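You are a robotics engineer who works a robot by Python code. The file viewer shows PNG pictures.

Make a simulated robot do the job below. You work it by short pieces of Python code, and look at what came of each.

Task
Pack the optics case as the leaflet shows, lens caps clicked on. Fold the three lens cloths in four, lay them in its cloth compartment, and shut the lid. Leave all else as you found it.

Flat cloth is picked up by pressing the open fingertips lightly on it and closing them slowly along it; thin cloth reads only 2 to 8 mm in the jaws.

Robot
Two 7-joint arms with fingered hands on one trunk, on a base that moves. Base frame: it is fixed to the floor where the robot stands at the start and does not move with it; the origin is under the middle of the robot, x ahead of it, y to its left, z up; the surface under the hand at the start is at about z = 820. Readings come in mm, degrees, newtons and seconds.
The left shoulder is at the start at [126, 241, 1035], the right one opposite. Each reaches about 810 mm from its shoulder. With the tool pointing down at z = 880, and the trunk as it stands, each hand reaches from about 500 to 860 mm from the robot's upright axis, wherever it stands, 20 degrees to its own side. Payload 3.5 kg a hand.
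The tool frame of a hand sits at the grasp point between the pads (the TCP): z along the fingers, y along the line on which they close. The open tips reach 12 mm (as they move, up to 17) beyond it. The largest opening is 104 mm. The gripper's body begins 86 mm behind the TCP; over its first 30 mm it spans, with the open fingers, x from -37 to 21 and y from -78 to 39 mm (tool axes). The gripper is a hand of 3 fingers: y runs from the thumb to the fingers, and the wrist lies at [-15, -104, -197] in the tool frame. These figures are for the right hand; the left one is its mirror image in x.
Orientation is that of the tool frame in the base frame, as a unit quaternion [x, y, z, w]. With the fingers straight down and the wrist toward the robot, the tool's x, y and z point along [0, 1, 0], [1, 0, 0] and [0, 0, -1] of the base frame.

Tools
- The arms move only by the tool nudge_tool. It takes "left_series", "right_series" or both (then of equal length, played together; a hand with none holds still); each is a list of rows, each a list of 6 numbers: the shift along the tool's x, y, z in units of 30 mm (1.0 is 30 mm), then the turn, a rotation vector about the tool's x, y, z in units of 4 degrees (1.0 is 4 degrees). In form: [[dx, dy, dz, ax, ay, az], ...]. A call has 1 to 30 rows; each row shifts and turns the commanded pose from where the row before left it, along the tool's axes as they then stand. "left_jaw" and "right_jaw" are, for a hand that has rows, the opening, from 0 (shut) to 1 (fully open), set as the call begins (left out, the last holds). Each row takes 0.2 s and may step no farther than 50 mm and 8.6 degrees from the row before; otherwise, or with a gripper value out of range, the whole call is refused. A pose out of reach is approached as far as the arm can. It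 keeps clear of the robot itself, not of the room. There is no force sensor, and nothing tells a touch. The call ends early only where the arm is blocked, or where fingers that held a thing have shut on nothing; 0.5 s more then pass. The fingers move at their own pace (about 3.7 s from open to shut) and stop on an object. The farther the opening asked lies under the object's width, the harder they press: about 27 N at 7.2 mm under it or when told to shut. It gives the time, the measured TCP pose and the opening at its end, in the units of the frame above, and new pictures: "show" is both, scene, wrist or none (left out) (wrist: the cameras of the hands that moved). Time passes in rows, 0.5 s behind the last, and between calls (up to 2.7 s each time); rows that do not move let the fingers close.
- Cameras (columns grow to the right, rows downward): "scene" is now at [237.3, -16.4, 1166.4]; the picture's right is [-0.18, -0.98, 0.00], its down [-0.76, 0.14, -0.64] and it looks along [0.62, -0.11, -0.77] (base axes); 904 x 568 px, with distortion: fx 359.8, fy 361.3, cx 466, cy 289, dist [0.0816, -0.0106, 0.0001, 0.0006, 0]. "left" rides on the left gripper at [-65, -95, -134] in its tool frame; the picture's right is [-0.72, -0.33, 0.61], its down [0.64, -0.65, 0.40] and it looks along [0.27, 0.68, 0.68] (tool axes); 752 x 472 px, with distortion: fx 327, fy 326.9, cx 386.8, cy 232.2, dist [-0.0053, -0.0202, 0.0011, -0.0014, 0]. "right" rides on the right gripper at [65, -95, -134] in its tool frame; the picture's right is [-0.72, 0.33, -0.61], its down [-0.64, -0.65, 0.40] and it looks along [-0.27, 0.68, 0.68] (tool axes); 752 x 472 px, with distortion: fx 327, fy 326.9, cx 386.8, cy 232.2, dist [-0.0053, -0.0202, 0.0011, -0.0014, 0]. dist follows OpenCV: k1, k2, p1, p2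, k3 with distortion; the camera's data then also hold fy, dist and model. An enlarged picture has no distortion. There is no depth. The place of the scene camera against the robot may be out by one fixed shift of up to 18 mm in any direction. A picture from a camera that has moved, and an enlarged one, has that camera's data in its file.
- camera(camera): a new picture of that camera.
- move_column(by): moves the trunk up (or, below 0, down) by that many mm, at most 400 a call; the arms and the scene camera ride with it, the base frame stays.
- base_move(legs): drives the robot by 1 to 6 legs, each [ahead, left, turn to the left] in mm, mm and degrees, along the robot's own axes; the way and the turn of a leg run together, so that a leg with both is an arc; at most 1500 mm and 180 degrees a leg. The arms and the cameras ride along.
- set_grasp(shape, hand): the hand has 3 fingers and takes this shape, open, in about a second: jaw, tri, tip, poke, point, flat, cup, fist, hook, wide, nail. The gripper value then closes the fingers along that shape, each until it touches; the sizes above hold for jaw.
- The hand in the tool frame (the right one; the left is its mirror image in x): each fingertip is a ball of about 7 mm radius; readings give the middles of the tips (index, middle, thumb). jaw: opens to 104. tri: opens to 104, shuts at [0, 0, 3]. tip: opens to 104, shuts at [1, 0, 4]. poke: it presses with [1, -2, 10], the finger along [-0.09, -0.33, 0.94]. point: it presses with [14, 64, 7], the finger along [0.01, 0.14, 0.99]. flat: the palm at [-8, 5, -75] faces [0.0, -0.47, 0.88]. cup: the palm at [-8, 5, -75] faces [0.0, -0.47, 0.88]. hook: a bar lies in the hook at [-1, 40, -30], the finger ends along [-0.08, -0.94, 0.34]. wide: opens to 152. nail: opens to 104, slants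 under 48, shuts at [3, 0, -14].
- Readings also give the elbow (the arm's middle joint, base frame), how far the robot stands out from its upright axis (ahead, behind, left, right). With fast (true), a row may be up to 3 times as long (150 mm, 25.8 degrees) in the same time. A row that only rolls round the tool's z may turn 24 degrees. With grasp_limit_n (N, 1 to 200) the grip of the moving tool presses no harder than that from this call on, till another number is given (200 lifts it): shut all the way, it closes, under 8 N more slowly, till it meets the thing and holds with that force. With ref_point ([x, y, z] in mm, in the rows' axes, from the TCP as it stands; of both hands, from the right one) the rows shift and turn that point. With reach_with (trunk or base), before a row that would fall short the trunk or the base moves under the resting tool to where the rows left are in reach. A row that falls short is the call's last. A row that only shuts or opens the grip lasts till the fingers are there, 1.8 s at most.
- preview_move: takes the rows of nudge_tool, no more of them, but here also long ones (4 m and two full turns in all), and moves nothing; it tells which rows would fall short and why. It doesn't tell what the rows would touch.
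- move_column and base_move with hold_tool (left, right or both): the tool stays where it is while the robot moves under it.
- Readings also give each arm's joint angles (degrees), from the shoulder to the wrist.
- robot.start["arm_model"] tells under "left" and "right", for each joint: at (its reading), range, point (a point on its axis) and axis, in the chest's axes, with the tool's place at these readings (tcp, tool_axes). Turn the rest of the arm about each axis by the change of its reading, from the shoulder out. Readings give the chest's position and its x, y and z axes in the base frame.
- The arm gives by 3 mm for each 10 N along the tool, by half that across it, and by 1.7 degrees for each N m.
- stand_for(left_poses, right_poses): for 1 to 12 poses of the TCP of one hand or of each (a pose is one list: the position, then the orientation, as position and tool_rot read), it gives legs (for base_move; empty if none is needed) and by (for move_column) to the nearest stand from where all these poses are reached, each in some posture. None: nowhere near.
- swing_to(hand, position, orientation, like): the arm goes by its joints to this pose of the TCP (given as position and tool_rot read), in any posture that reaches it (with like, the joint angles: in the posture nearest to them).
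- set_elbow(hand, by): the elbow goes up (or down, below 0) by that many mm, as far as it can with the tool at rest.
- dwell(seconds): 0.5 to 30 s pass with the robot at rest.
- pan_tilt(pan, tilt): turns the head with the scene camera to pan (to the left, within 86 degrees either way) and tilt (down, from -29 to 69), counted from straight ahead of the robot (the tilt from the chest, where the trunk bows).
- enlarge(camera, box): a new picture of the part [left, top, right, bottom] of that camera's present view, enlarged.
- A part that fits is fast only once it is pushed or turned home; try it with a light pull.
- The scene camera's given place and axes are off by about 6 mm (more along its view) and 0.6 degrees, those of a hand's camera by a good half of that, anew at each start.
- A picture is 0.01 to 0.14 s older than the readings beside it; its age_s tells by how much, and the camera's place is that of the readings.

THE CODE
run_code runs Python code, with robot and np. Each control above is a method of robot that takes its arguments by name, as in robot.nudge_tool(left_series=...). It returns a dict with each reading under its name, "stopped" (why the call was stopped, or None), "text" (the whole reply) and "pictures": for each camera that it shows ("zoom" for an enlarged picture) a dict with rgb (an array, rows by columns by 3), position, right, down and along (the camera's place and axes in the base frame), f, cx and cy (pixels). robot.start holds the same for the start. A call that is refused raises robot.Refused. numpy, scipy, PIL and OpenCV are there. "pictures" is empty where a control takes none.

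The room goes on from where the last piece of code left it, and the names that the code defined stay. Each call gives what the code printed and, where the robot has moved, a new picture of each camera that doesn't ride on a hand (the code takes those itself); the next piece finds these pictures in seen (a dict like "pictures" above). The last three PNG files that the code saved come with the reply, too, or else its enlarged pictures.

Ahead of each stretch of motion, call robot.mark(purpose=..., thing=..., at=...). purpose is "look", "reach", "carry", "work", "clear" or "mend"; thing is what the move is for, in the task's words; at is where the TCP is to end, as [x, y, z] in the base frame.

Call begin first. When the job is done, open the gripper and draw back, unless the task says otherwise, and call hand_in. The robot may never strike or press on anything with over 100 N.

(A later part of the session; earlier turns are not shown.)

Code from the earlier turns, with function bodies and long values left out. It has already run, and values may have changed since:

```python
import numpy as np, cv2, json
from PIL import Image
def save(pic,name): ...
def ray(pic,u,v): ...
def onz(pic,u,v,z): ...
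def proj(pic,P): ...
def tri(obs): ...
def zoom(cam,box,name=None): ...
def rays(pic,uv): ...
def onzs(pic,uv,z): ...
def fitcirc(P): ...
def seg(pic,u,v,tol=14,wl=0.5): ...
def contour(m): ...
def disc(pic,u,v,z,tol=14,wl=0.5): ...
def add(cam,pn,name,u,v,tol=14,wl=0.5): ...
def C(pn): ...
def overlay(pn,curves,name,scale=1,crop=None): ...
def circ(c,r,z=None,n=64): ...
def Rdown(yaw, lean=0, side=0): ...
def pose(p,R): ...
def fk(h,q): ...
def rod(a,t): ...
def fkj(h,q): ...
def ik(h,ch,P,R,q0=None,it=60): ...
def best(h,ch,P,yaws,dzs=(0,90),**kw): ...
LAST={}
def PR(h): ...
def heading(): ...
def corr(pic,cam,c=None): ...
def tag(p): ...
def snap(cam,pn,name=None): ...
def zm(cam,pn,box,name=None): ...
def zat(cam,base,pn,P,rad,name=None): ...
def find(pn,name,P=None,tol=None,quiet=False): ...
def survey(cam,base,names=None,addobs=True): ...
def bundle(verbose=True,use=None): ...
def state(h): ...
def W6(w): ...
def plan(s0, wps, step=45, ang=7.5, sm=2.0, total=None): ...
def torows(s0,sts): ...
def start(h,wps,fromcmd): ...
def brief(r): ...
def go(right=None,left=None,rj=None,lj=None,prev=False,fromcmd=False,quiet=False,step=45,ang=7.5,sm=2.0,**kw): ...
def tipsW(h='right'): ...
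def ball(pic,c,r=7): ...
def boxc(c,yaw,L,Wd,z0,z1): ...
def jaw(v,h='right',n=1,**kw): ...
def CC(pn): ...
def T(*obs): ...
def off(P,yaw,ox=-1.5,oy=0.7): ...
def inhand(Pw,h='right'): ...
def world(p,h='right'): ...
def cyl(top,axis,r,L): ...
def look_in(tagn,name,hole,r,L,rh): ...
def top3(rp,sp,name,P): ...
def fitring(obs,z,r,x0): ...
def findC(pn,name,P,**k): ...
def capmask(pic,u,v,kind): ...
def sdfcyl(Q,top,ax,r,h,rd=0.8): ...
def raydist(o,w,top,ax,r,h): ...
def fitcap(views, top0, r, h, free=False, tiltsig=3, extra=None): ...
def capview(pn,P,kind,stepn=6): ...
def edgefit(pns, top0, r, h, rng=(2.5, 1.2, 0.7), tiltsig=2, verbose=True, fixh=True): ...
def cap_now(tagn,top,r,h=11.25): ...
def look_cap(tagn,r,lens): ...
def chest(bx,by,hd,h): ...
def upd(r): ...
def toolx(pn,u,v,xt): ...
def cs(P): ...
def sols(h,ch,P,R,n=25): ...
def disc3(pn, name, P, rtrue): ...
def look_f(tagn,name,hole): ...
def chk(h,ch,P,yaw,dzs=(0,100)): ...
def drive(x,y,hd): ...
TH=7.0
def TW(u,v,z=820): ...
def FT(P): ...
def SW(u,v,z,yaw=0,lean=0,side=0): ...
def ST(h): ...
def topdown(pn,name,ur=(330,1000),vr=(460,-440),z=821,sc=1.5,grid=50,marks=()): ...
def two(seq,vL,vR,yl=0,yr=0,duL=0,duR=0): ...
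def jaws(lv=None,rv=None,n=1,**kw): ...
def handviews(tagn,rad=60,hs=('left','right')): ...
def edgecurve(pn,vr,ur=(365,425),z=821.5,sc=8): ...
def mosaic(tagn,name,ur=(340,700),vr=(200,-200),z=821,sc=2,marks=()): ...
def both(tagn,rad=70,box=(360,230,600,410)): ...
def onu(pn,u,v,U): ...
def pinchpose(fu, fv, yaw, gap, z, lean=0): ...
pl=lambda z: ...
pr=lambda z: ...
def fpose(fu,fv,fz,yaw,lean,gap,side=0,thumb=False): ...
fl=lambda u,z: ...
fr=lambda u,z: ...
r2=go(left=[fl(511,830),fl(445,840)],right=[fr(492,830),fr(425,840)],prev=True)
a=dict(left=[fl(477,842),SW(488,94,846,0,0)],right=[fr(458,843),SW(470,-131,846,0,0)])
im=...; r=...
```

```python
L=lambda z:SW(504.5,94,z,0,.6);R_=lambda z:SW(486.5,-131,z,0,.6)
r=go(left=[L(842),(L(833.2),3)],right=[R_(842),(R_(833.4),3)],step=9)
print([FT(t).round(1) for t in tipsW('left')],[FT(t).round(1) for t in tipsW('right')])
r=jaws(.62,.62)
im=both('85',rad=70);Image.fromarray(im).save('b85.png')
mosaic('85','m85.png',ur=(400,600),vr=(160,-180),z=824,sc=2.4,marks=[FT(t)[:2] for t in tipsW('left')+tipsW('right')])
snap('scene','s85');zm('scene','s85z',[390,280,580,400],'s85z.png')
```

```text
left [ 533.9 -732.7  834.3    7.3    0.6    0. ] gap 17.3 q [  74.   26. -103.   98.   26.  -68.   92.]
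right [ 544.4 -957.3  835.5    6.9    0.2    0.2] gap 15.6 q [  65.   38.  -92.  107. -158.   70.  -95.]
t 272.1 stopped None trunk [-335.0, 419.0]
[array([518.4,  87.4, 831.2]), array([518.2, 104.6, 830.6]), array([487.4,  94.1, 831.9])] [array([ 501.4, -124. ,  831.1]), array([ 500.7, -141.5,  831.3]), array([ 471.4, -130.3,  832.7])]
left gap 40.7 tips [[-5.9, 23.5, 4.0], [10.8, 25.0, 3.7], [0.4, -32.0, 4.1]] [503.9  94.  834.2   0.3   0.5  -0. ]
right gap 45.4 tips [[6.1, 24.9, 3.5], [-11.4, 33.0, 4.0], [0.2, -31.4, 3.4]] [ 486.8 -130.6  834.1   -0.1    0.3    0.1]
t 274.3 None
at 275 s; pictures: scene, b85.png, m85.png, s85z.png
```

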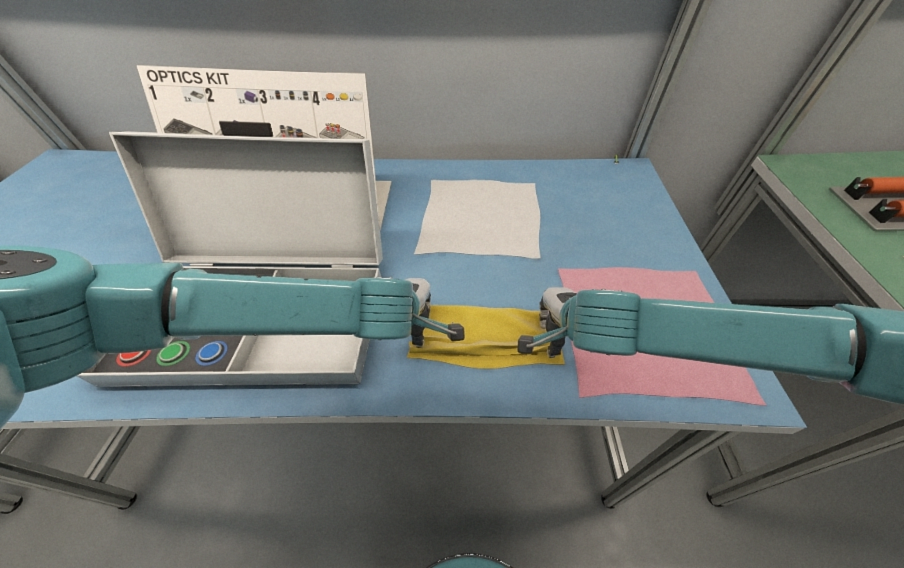

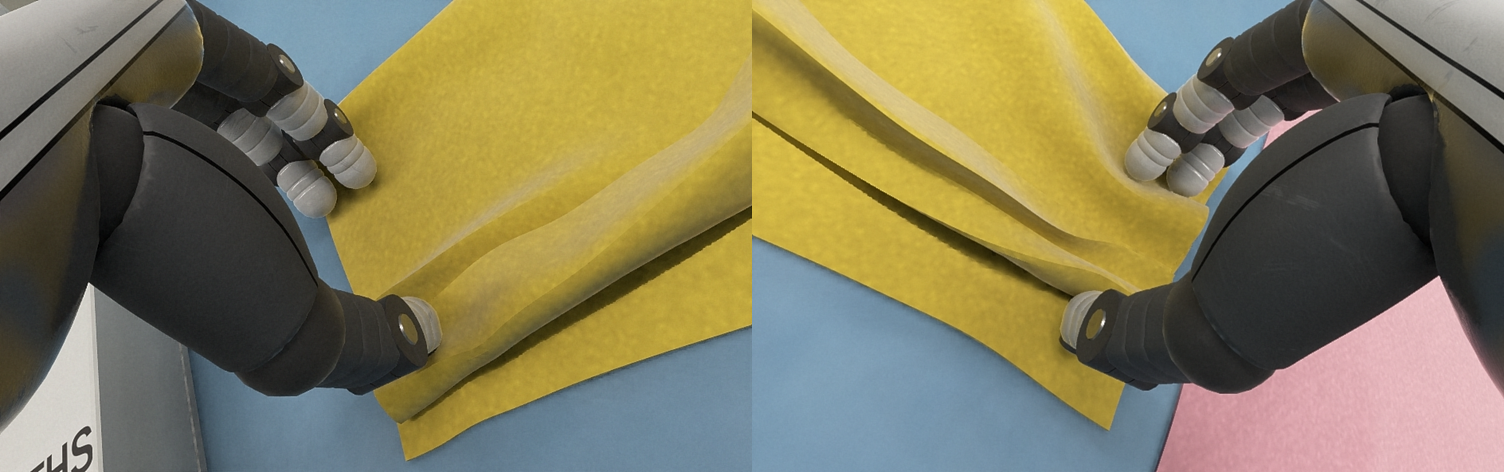

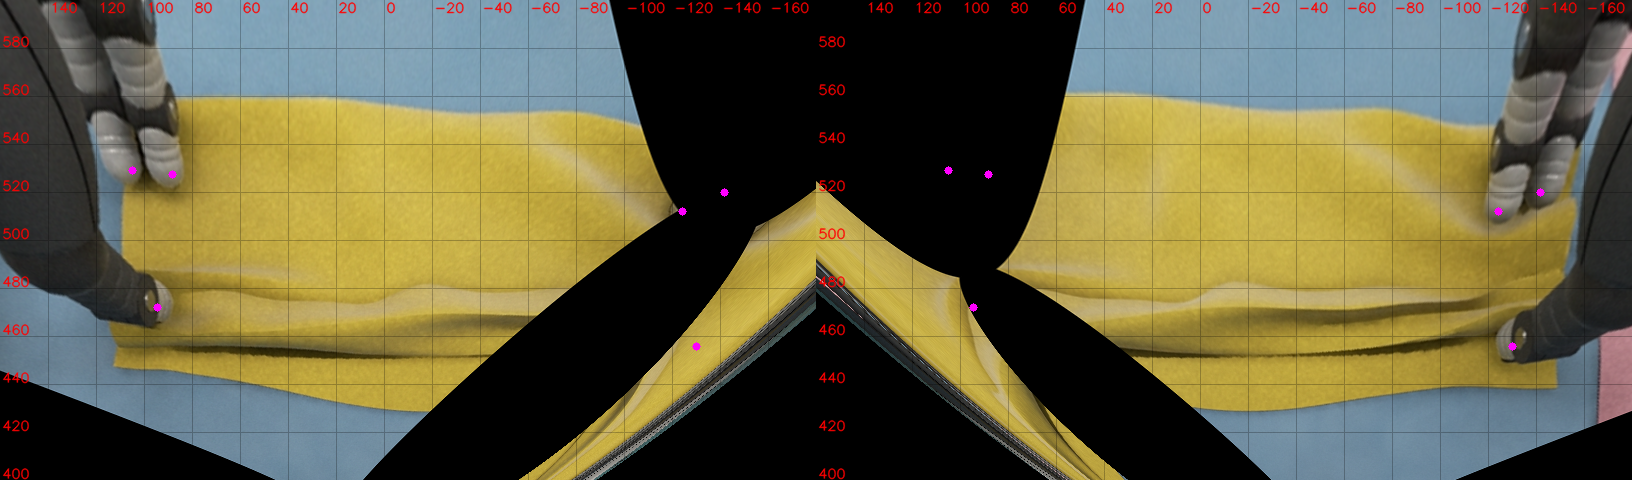

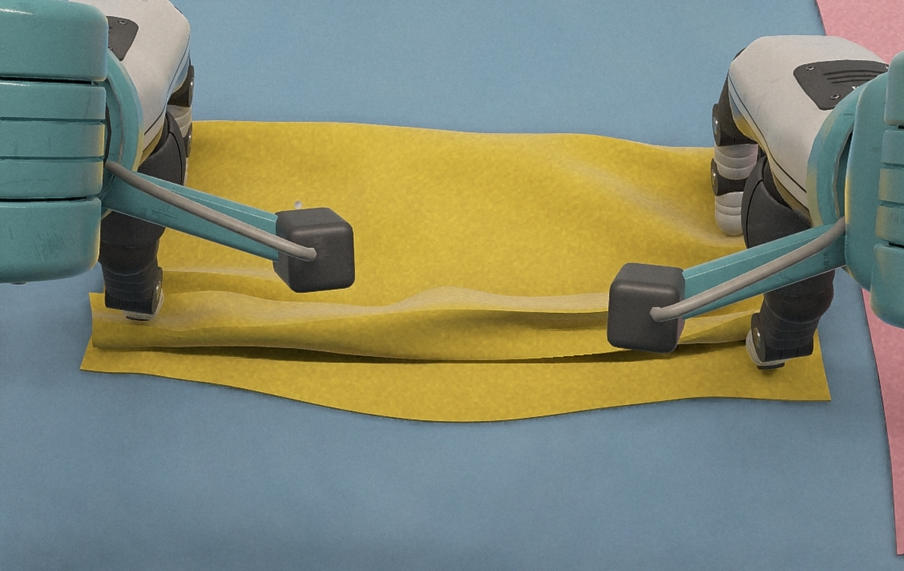

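```python
r=go(left=[L(833.7)]*1,right=[R_(833.8)],step=1,fromcmd=True,lj=.72,rj=.72,grasp_limit_n=27)
r=jaws(.72,.72)
im=both('86',rad=70);Image.fromarray(im).save('b86.png')
mosaic('86','m86.png',ur=(400,600),vr=(160,-180),z=824,sc=2.4,marks=[FT(t)[:2] for t in tipsW('left')+tipsW('right')])
snap('scene','s86');zm('scene','s86z',[390,280,580,400],'s86z.png')
```

```text
left [ 534.1 -732.5  834.2    7.3    0.6    0. ] gap 75.0 q [  74.   26. -103.   98.   26.  -68.   92.]
right [ 544.5 -957.5  833.9    6.9    0.3    0.1] gap 76.0 q [  65.   38.  -92.  107. -159.   70.  -95.]
t 276.3 stopped None trunk [-335.0, 419.0]
left gap 73.2 tips [[-6.4, 43.8, 3.2], [10.9, 44.7, 4.3], [0.0, -44.9, 2.8]] [503.9  93.8 834.2   0.3   0.6   0. ]
right gap 75.2 tips [[5.8, 44.2, 3.4], [-10.5, 44.0, 4.2], [0.0, -44.8, 3.4]] [ 486.6 -130.7  833.9   -0.1    0.3    0.1]
t 276.7 None
at 277 s; pictures: scene, b86.png, m86.png, s86z.png
```

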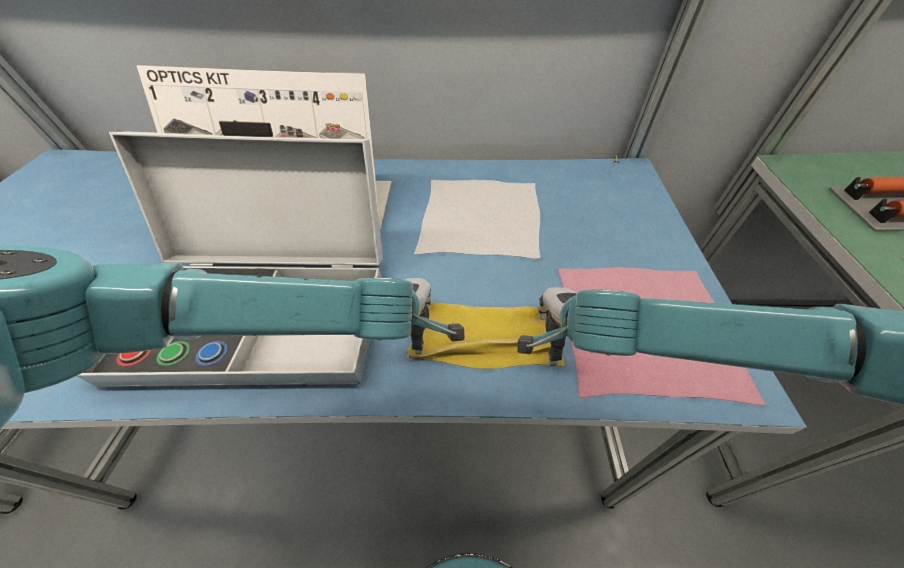

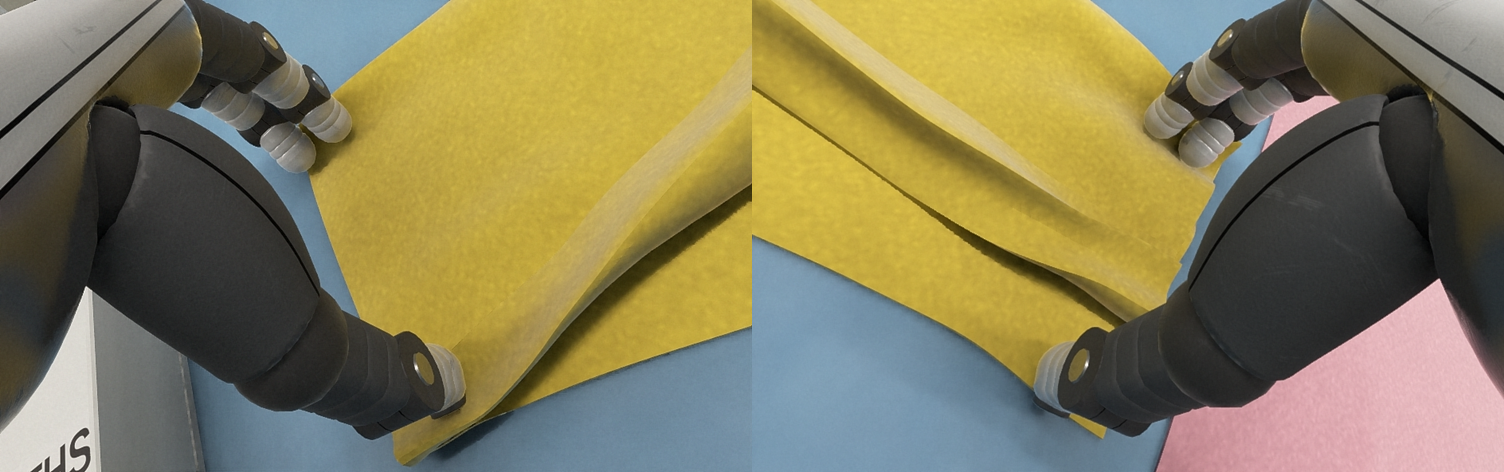

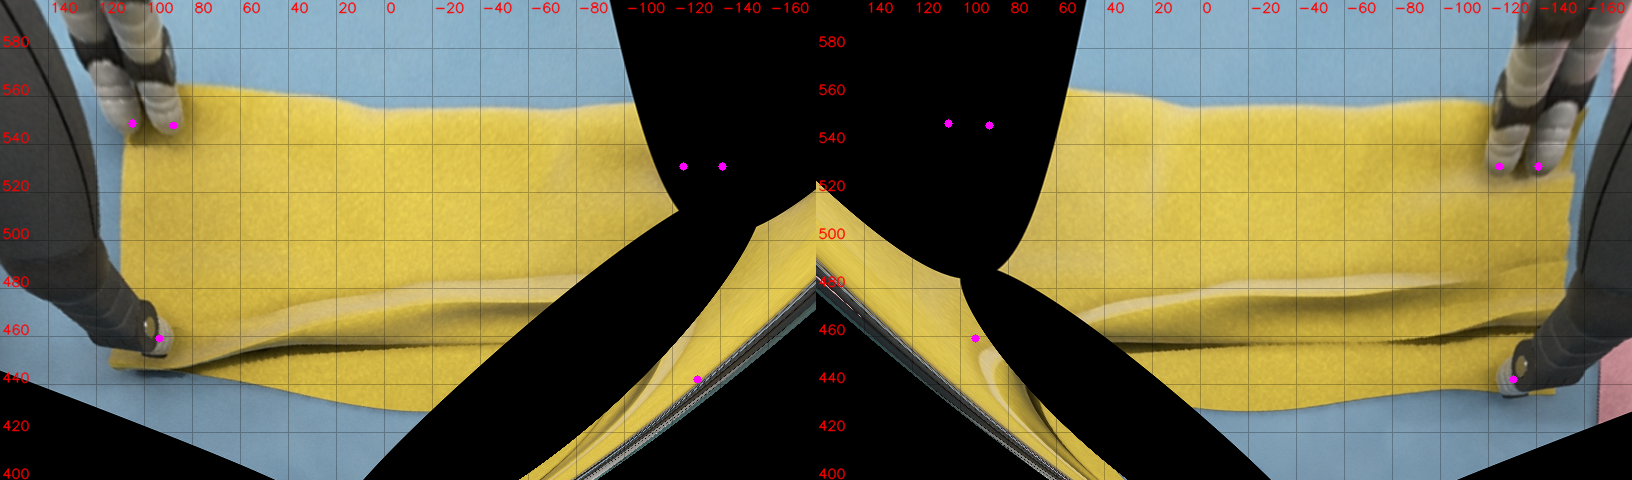

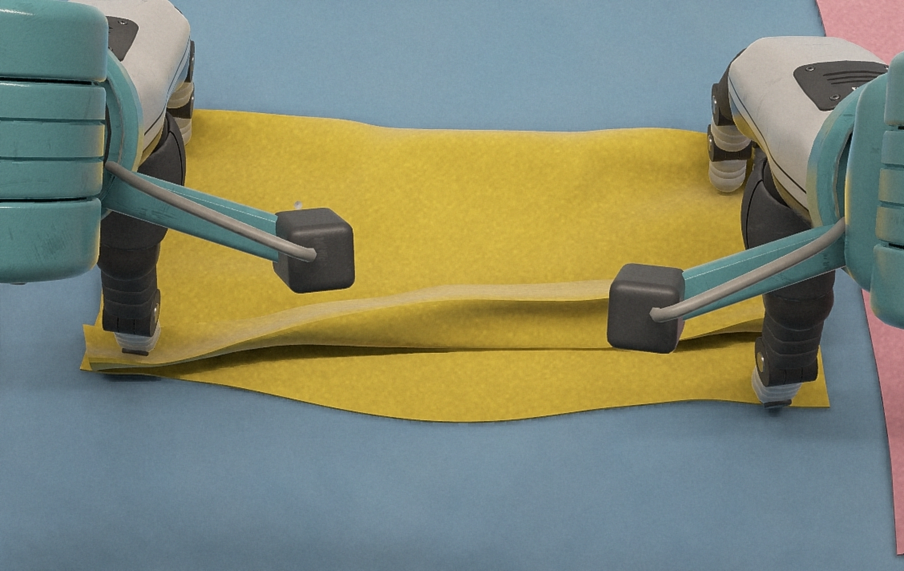

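```python
fl=lambda u,z,ln:fpose(u,93.8,z,0,ln,74);fr=lambda u,z,ln:fpose(u,-130.7,z,0,ln,74)
pl=lambda z:pinchpose(560,90,0,42,z,0.4);pr=lambda z:pinchpose(553,-131,0,42,z,0.4)
robot.mark(purpose='mend',thing='yellow lens cloth (midline)',at=[float(x) for x in pl(844)[:3]])
r=go(left=[fl(548.5,829.2,-7),fl(528,829.2,-7),fl(528,841,-7)],right=[fr(531,829.2,-7),fr(511,829.2,-7),fr(511,841,-7)],step=7,ang=4,sm=0.5,fromcmd=True,quiet=True)
r=go(left=[pl(846)],right=[pr(846)],step=8,ang=3,lj=42/104,rj=42/104)
im=both('87',rad=70);Image.fromarray(im).save('b87.png')
mosaic('87','m87.png',ur=(400,600),vr=(160,-180),z=824,sc=2.4,marks=[FT(t)[:2] for t in tipsW('left')+tipsW('right')])
snap('scene','s87');zm('scene','s87z',[390,280,580,400],'s87z.png')
print([FT(t).round(1) for t in tipsW('left')],[FT(t).round(1) for t in tipsW('right')])
```

```text
left [ 562.6 -732.4  845.5    7.     0.2   -0.1] gap 41.0 q [  77.   24. -102.   93.   31.  -65.   88.]
right [ 582.7 -953.5  846.     6.9    0.1   -0.1] gap 41.6 q [  68.   36.  -91.  100. -153.   67. -100.]
t 281.2 stopped None trunk [-335.0, 419.0]
[array([559.2,  84.3, 841.7]), array([559.5, 100.6, 841.2]), array([502.7,  90.8, 842.5])] [array([ 553.7, -125.4,  842.2]), array([ 553.1, -142.5,  841.9]), array([ 495.3, -130.9,  842.4])]
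at 281 s; pictures: scene, b87.png, m87.png, s87z.png
```

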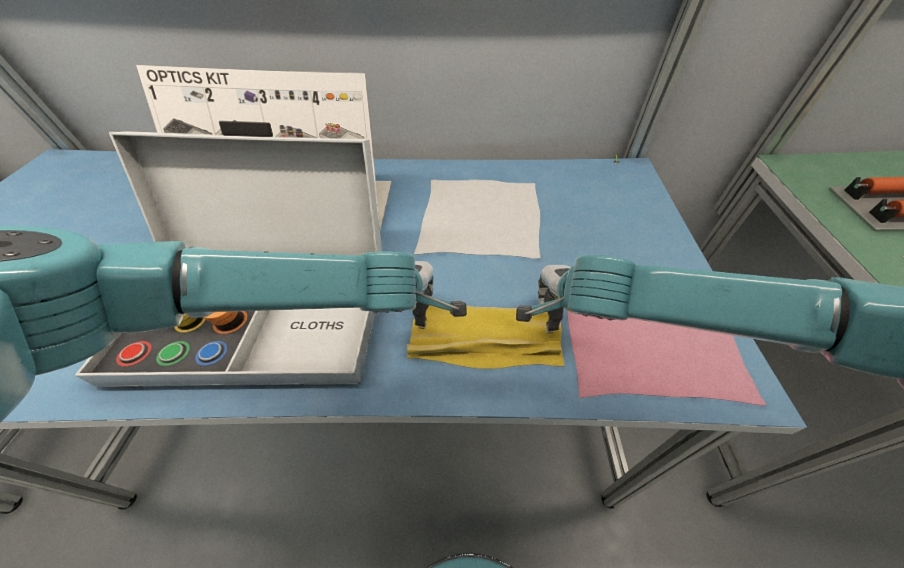

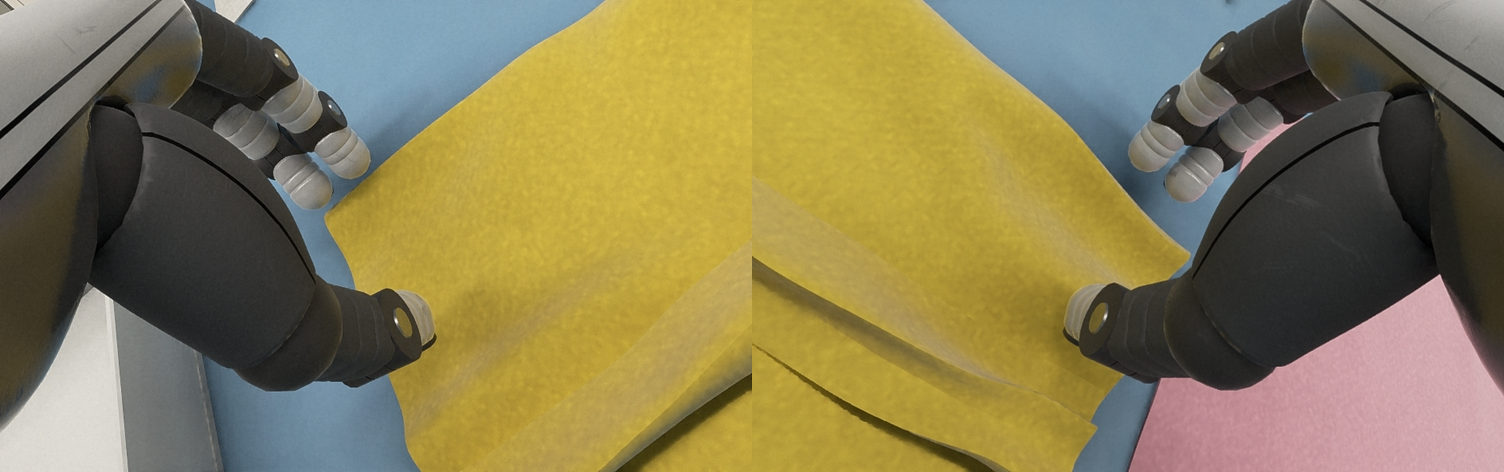

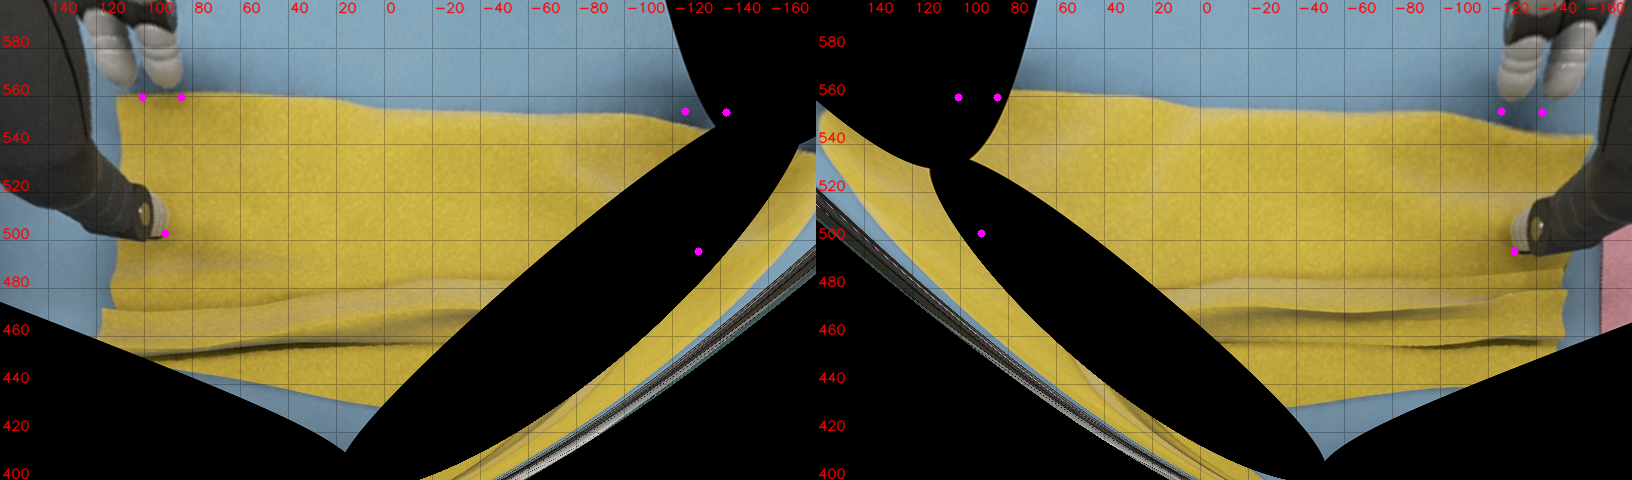

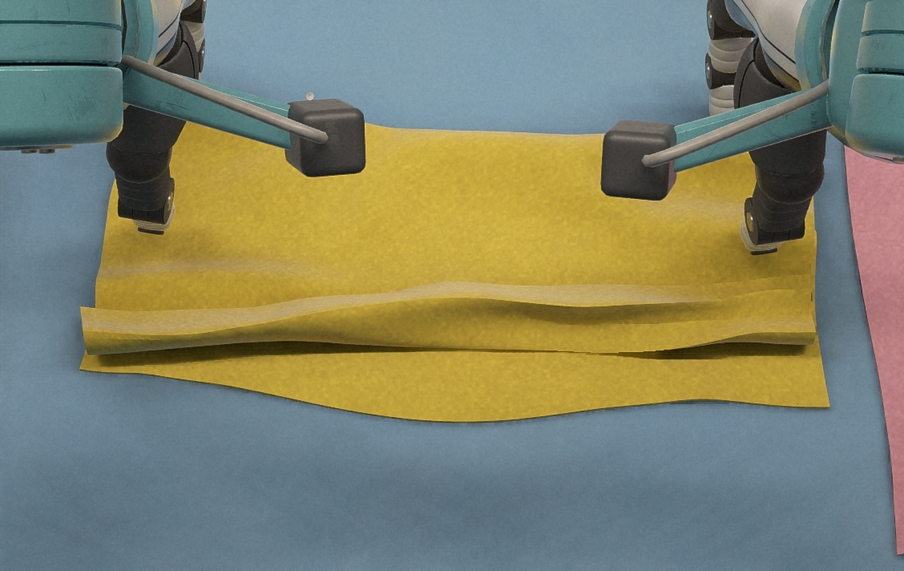

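```python
pl=lambda z:pinchpose(574,90,0,38,z,0.4);pr=lambda z:pinchpose(553,-137,0,38,z,0.4)
r=go(left=[pl(840),(pl(831.3),3)],right=[pr(840),(pr(831.5),3)],step=6,lj=38/104,rj=38/104)
print([FT(t).round(1) for t in tipsW('left')],[FT(t).round(1) for t in tipsW('right')])
r=jaws(0,0,grasp_limit_n=15)
im=both('88',rad=50);Image.fromarray(im).save('b88.png')
r=go(left=[(pl(838),4),pl(862)],right=[(pr(838),4),pr(862)],step=10,fromcmd=True)
im=both('89',rad=80);Image.fromarray(im).save('b89.png')
snap('scene','s89');zm('scene','s89z',[390,260,580,380],'s89z.png')
print(LAST['left_fingertips'],LAST['right_fingertips'])
```

```text
left [ 578.1 -731.   833.3    7.     0.6   -0.1] gap 38.8 q [  76.   22. -102.   87.   31.  -62.   86.]
right [ 585.2 -958.5  834.     6.9    0.6    0. ] gap 37.2 q [  67.   36.  -91.   98. -155.   65. -100.]
t 283.3 stopped None trunk [-335.0, 419.0]
[array([573.4,  83.3, 829.7]), array([574.2, 101.2, 829. ]), array([520.8,  90.7, 830. ])] [array([ 553.1, -130.4,  830.6]), array([ 552.2, -147.8,  829.7]), array([ 500.5, -137.4,  830.7])]
left gap 0.0 tips [[-3.7, 0.7, 3.7], [11.7, 2.0, 4.8], [1.4, -13.0, 4.5]] [548.6  89.9 834.9   0.1   0.9  -0.1]
right gap 0.8 tips [[5.5, -3.0, 3.1], [-10.1, -0.6, 2.7], [0.7, -17.2, 3.4]] [ 525.9 -136.4  833.7   -0.1    0.6    0. ]
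t 286.0 None
left [ 578.  -730.6  862.2    7.     0.6   -0.1] gap 0.0 q [  79.   24. -102.   91.   34.  -64.   86.]
right [ 584.6 -959.1  862.1    6.9    0.7   -0.1] gap 0.0 q [  69.   37.  -90.  102. -152.   68. -100.]
t 287.9 stopped None trunk [-335.0, 419.0]
[[-3.7, 0.7, 3.7], [9.9, -0.8, 4.3], [1.4, -13.0, 4.5]] [[4.9, -2.2, 3.0], [-10.5, -2.2, 3.2], [0.7, -17.2, 3.4]]
at 288 s; pictures: scene, b88.png, b89.png, s89z.png
```

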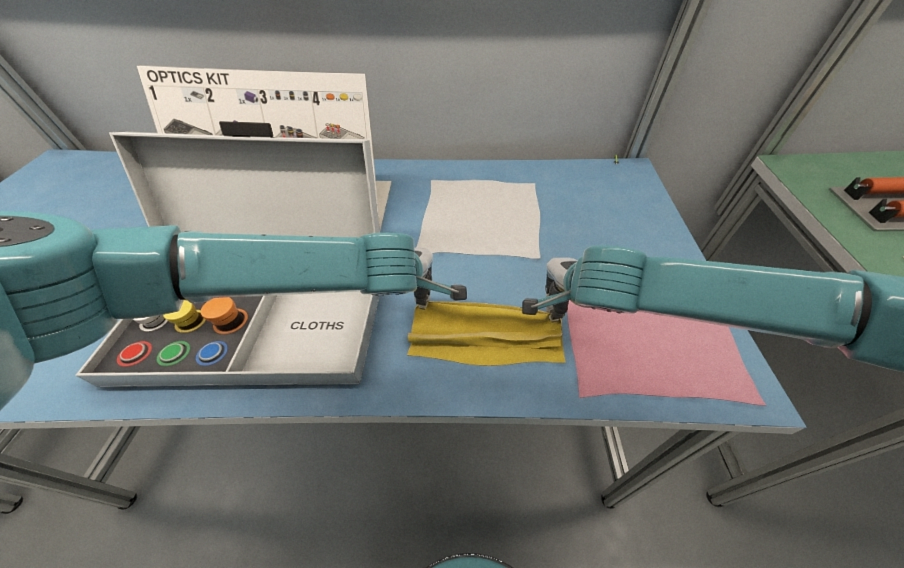

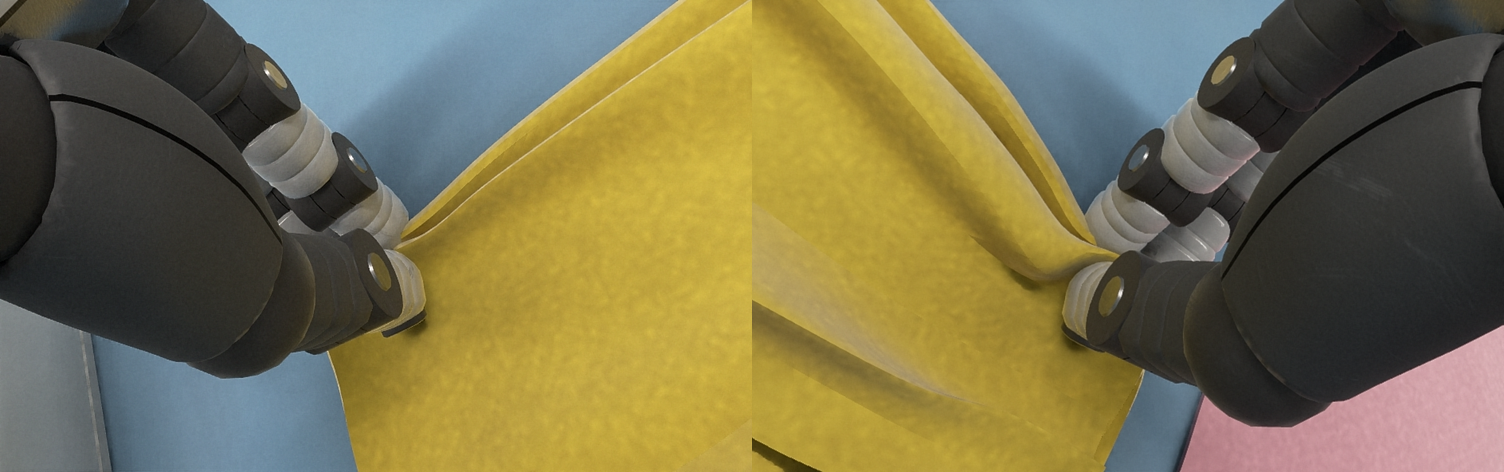

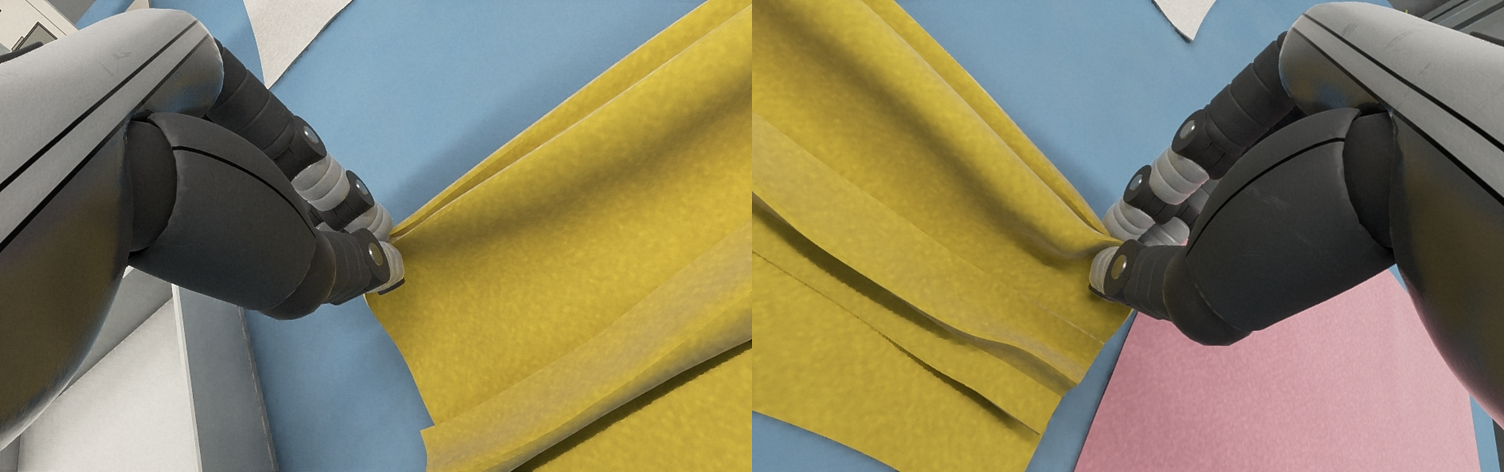

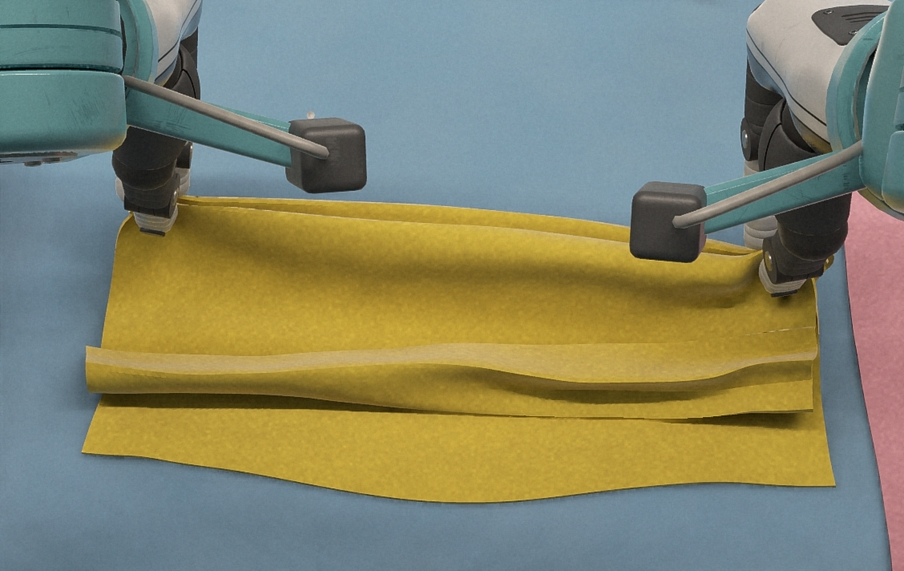

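```python
a=dict(left=[SW(520,95,920),SW(480,98,975)],right=[SW(510,-132,920),SW(480,-130,975)])
r=go(**a,prev=True,step=22)
if 'every row' in r['text']:
    robot.mark(purpose='work',thing='yellow lens cloth (first fold)',at=[float(x) for x in TW(480,98,975)])
    r=go(**a,step=22)
    im=both('90',rad=110);Image.fromarray(im).save('b90.png')
    snap('scene','s90');zm('scene','s90z',[370,240,600,390],'s90z.png')
```

```text
9 rows: every row is in reach
left fingertips at the last pose, as now bent (base frame): [[511.0, -736.0, 972.0], [508.0, -722.0, 971.0], [497.0, -732.0, 971.0]]
right fingertips at the last pose, as now bent (base frame): [[536.0, -953.0, 973.0], [538.0, -968.0, 972.0], [520.0, -960.0, 972.0]]
left [ 509.9 -731.8  975.1    7.1    0.2   -0. ] gap 0.0 q [ 90.  32. -96. 117.  43. -82.  90.]
right [ 537.8 -958.6  975.5    7.4   -0.2    0.4] gap 0.0 q [  79.   43.  -84.  122. -140.   84. -100.]
t 290.1 stopped None trunk [-335.0, 419.0]
at 291 s; pictures: scene, b90.png, s90z.png
```

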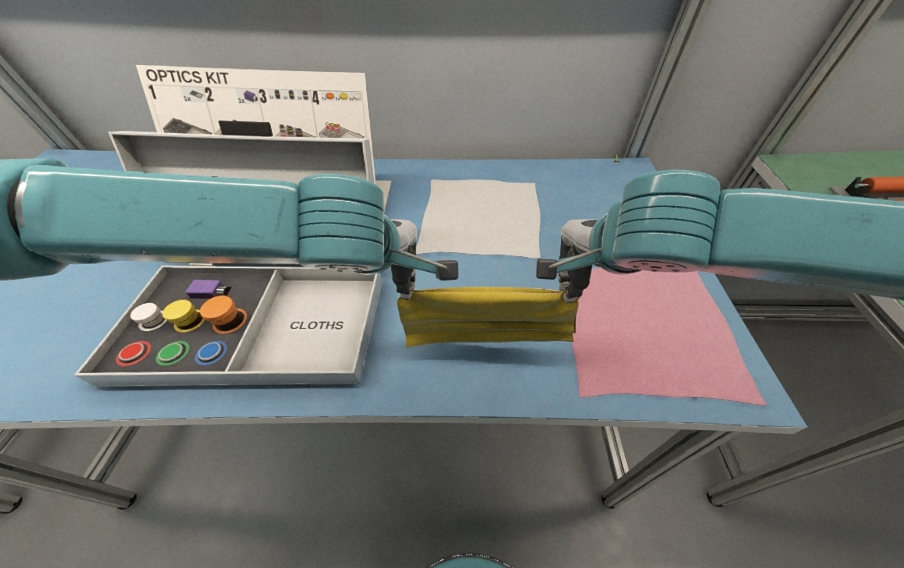

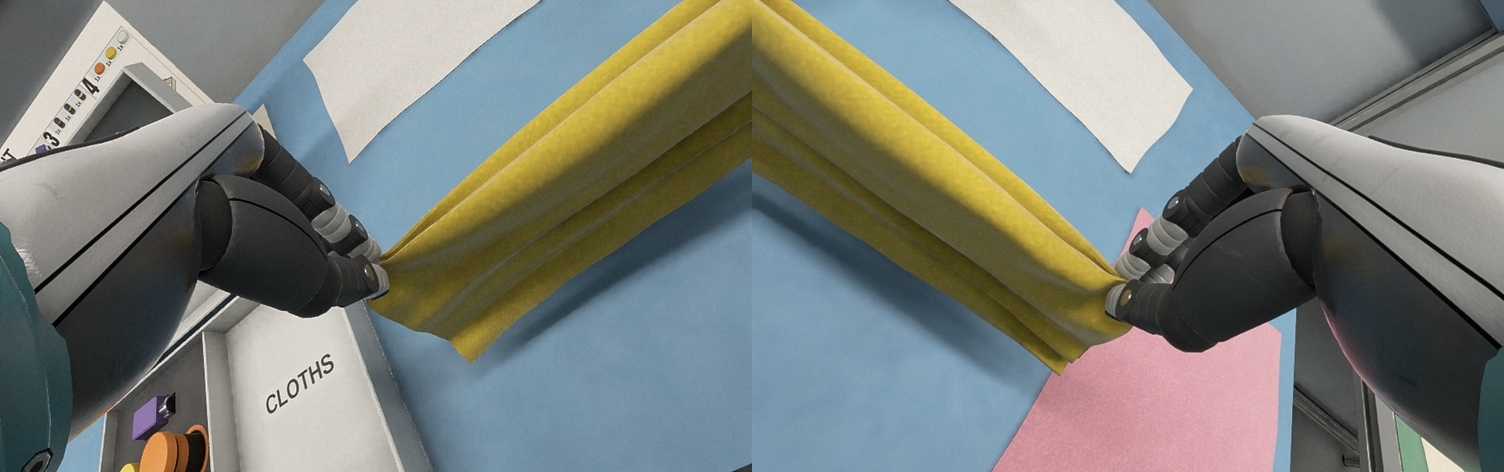

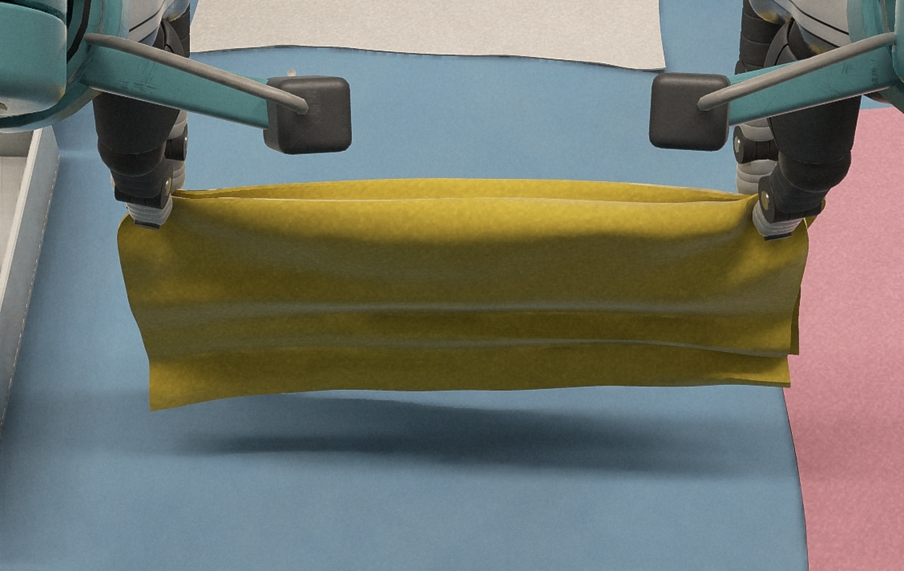

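```python
zm('left','l90z',[380,260,540,360],'l90z.png');zm('right','r90z',[240,270,400,370],'r90z.png')
for nm,obs in dict(NL=[('s90z',151,409),('l90_x',471,362)],R1=[('s90z',790,387),('r90_x',1059-752,375)],R2=[('s90z',799,354),('r90_x',1077-752,362)]).items():
    x=T(*obs);print(nm,(FT(x[0]).round(1),x[1:]))
```

```text
NL (array([439.2, 108.1, 865.8]), ([0.3, 0.3],))
R1 (array([ 447.1, -156.3,  874.8]), ([0.1, 0.1],))
R2 (array([ 456.3, -159.2,  885.6]), ([0.2, 0.2],))
at 291 s; pictures: l90z.png, r90z.png
```

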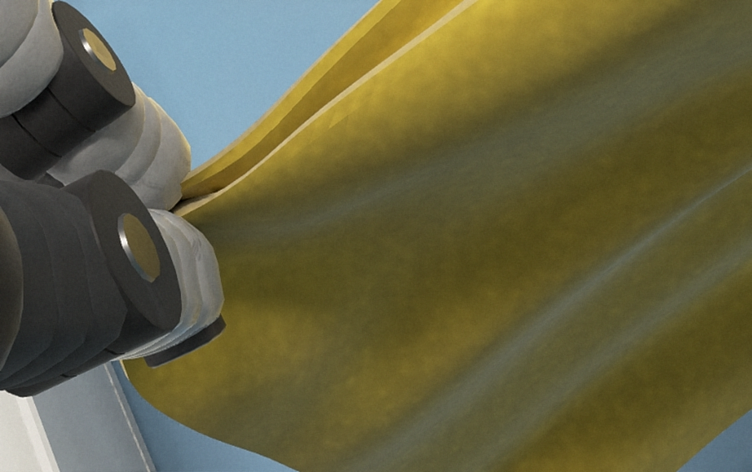

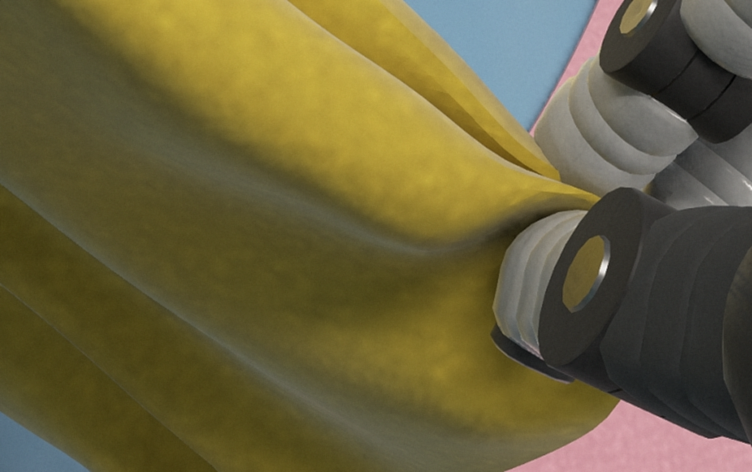

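```python
a=dict(left=[SW(478,98,948),SW(512,98,914),SW(580,98,843)],right=[SW(478,-130,944),SW(512,-130,910),SW(578,-130,843)])
r=go(**a,prev=True,step=20)
if 'every row' in r['text']:
    robot.mark(purpose='work',thing='yellow lens cloth (first fold)',at=[float(x) for x in TW(580,98,843)])
    r=go(**a,step=20)
    snap('scene','s91');zm('scene','s91z',[390,260,580,380],'s91z.png')
    r=jaws(.25,.25)
    im=both('92',rad=70);Image.fromarray(im).save('b92.png')
    snap('scene','s92');zm('scene','s92z',[390,260,580,380],'s92z.png')
```

```text
11 rows: every row is in reach
left fingertips at the last pose, as now bent (base frame): [[610.0, -723.0, 840.0], [606.0, -709.0, 839.0], [596.0, -719.0, 839.0]]
right fingertips at the last pose, as now bent (base frame): [[633.0, -941.0, 841.0], [635.0, -956.0, 840.0], [618.0, -948.0, 840.0]]
left [ 609.  -718.7  843.     7.1   -0.2    0.1] gap 0.0 q [  78.   21. -101.   80.   37.  -58.   80.]
right [ 635.3 -945.5  842.9    6.8    0.1   -0.1] gap 0.0 q [  70.   30.  -90.   86. -148.   60. -107.]
t 293.1 stopped None trunk [-335.0, 419.0]
left gap 27.0 tips [[-6.2, 20.7, 4.4], [10.5, 19.3, 4.7], [-0.2, -20.5, 2.8]] [579.4  98.6 843.1  -0.   -0.1   0.1]
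right gap 25.5 tips [[6.2, 20.4, 3.7], [-10.7, 20.3, 3.9], [-0.3, -21.4, 3.2]] [ 578.5 -130.2  843.6   -0.2    0.2   -0.1]
t 294.3 None
at 294 s; pictures: scene, s91z.png, b92.png, s92z.png
```

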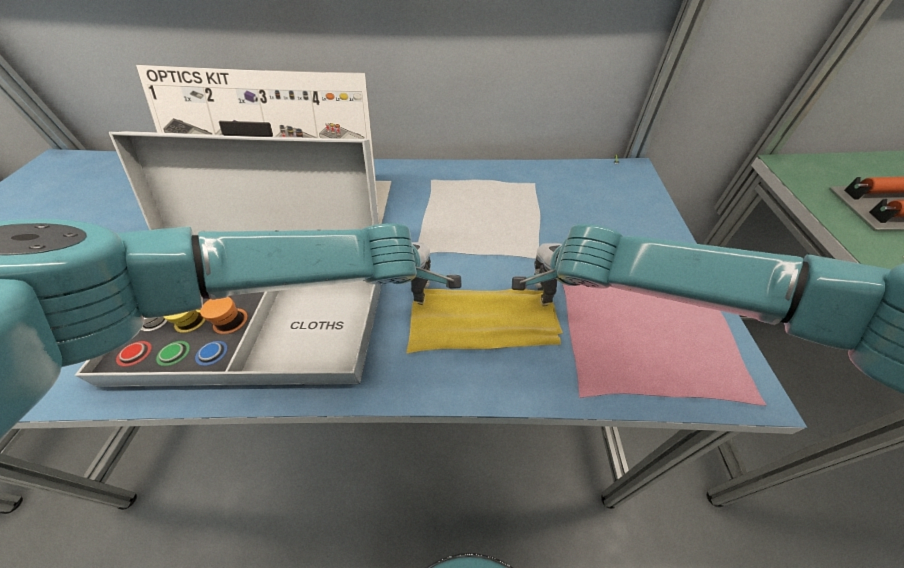

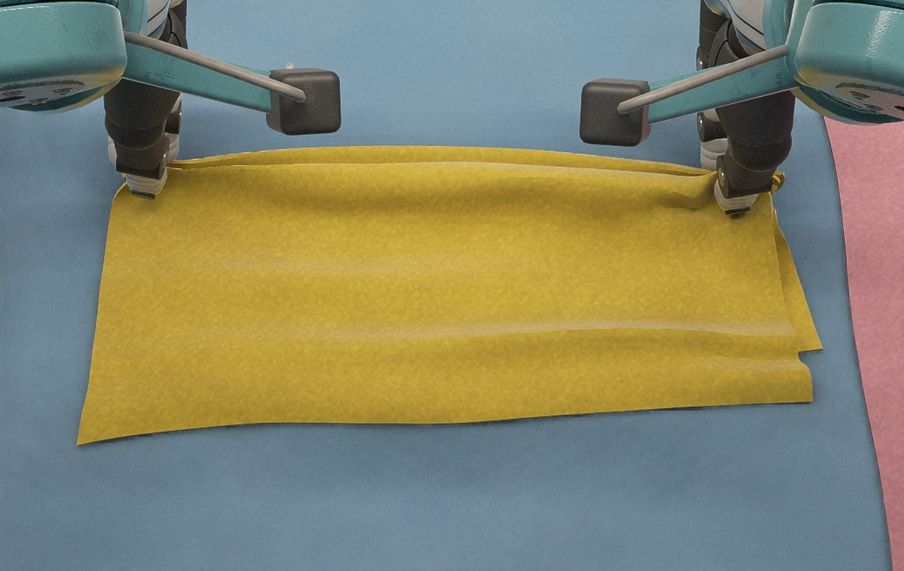

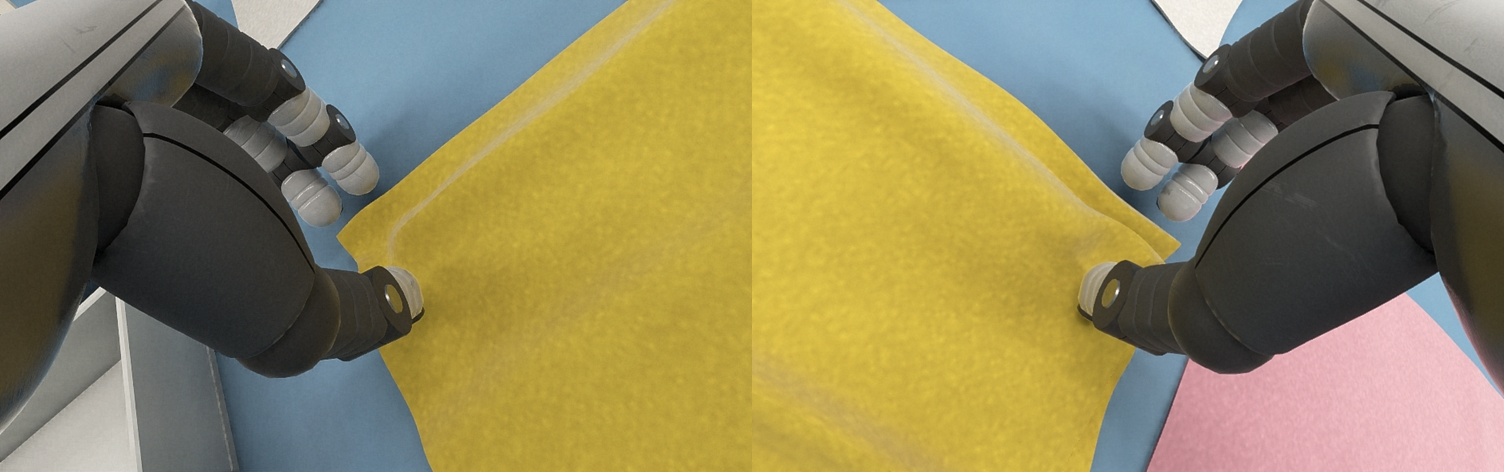

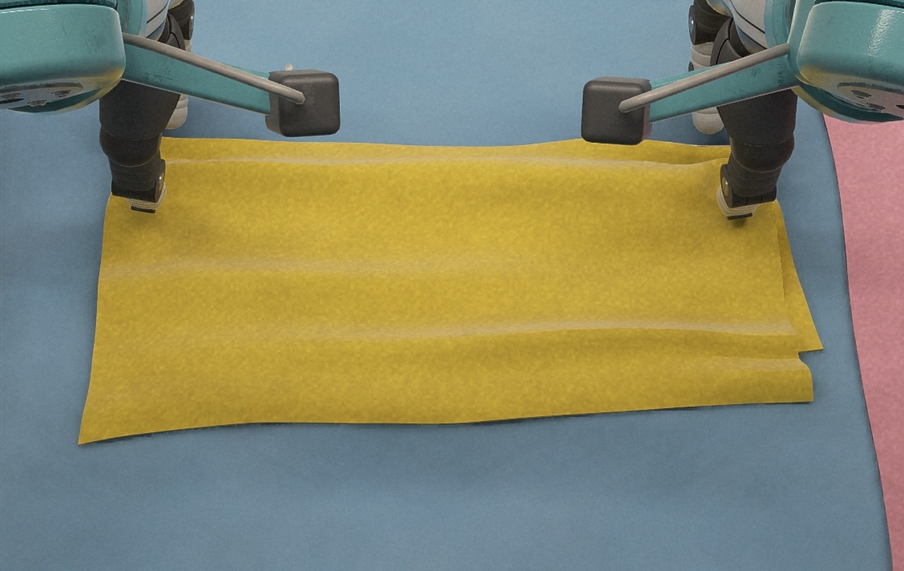

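```python
topdown('s92z','t92.png',ur=(430,630),vr=(150,-190),z=822,sc=3,grid=20)
mosaic('92','m92.png',ur=(430,630),vr=(160,-180),z=824,sc=2.4,marks=[FT(t)[:2] for t in tipsW('left')+tipsW('right')])
a=np.asarray(zm('scene','s92a',[400,315,490,372])['rgb']);b=np.asarray(zm('scene','s92b',[480,310,570,367])['rgb'])
Image.fromarray(np.concatenate([a,b],0).astype(np.uint8)).save('z92.png')
```

```text
at 294 s; pictures: t92.png, m92.png, z92.png
```

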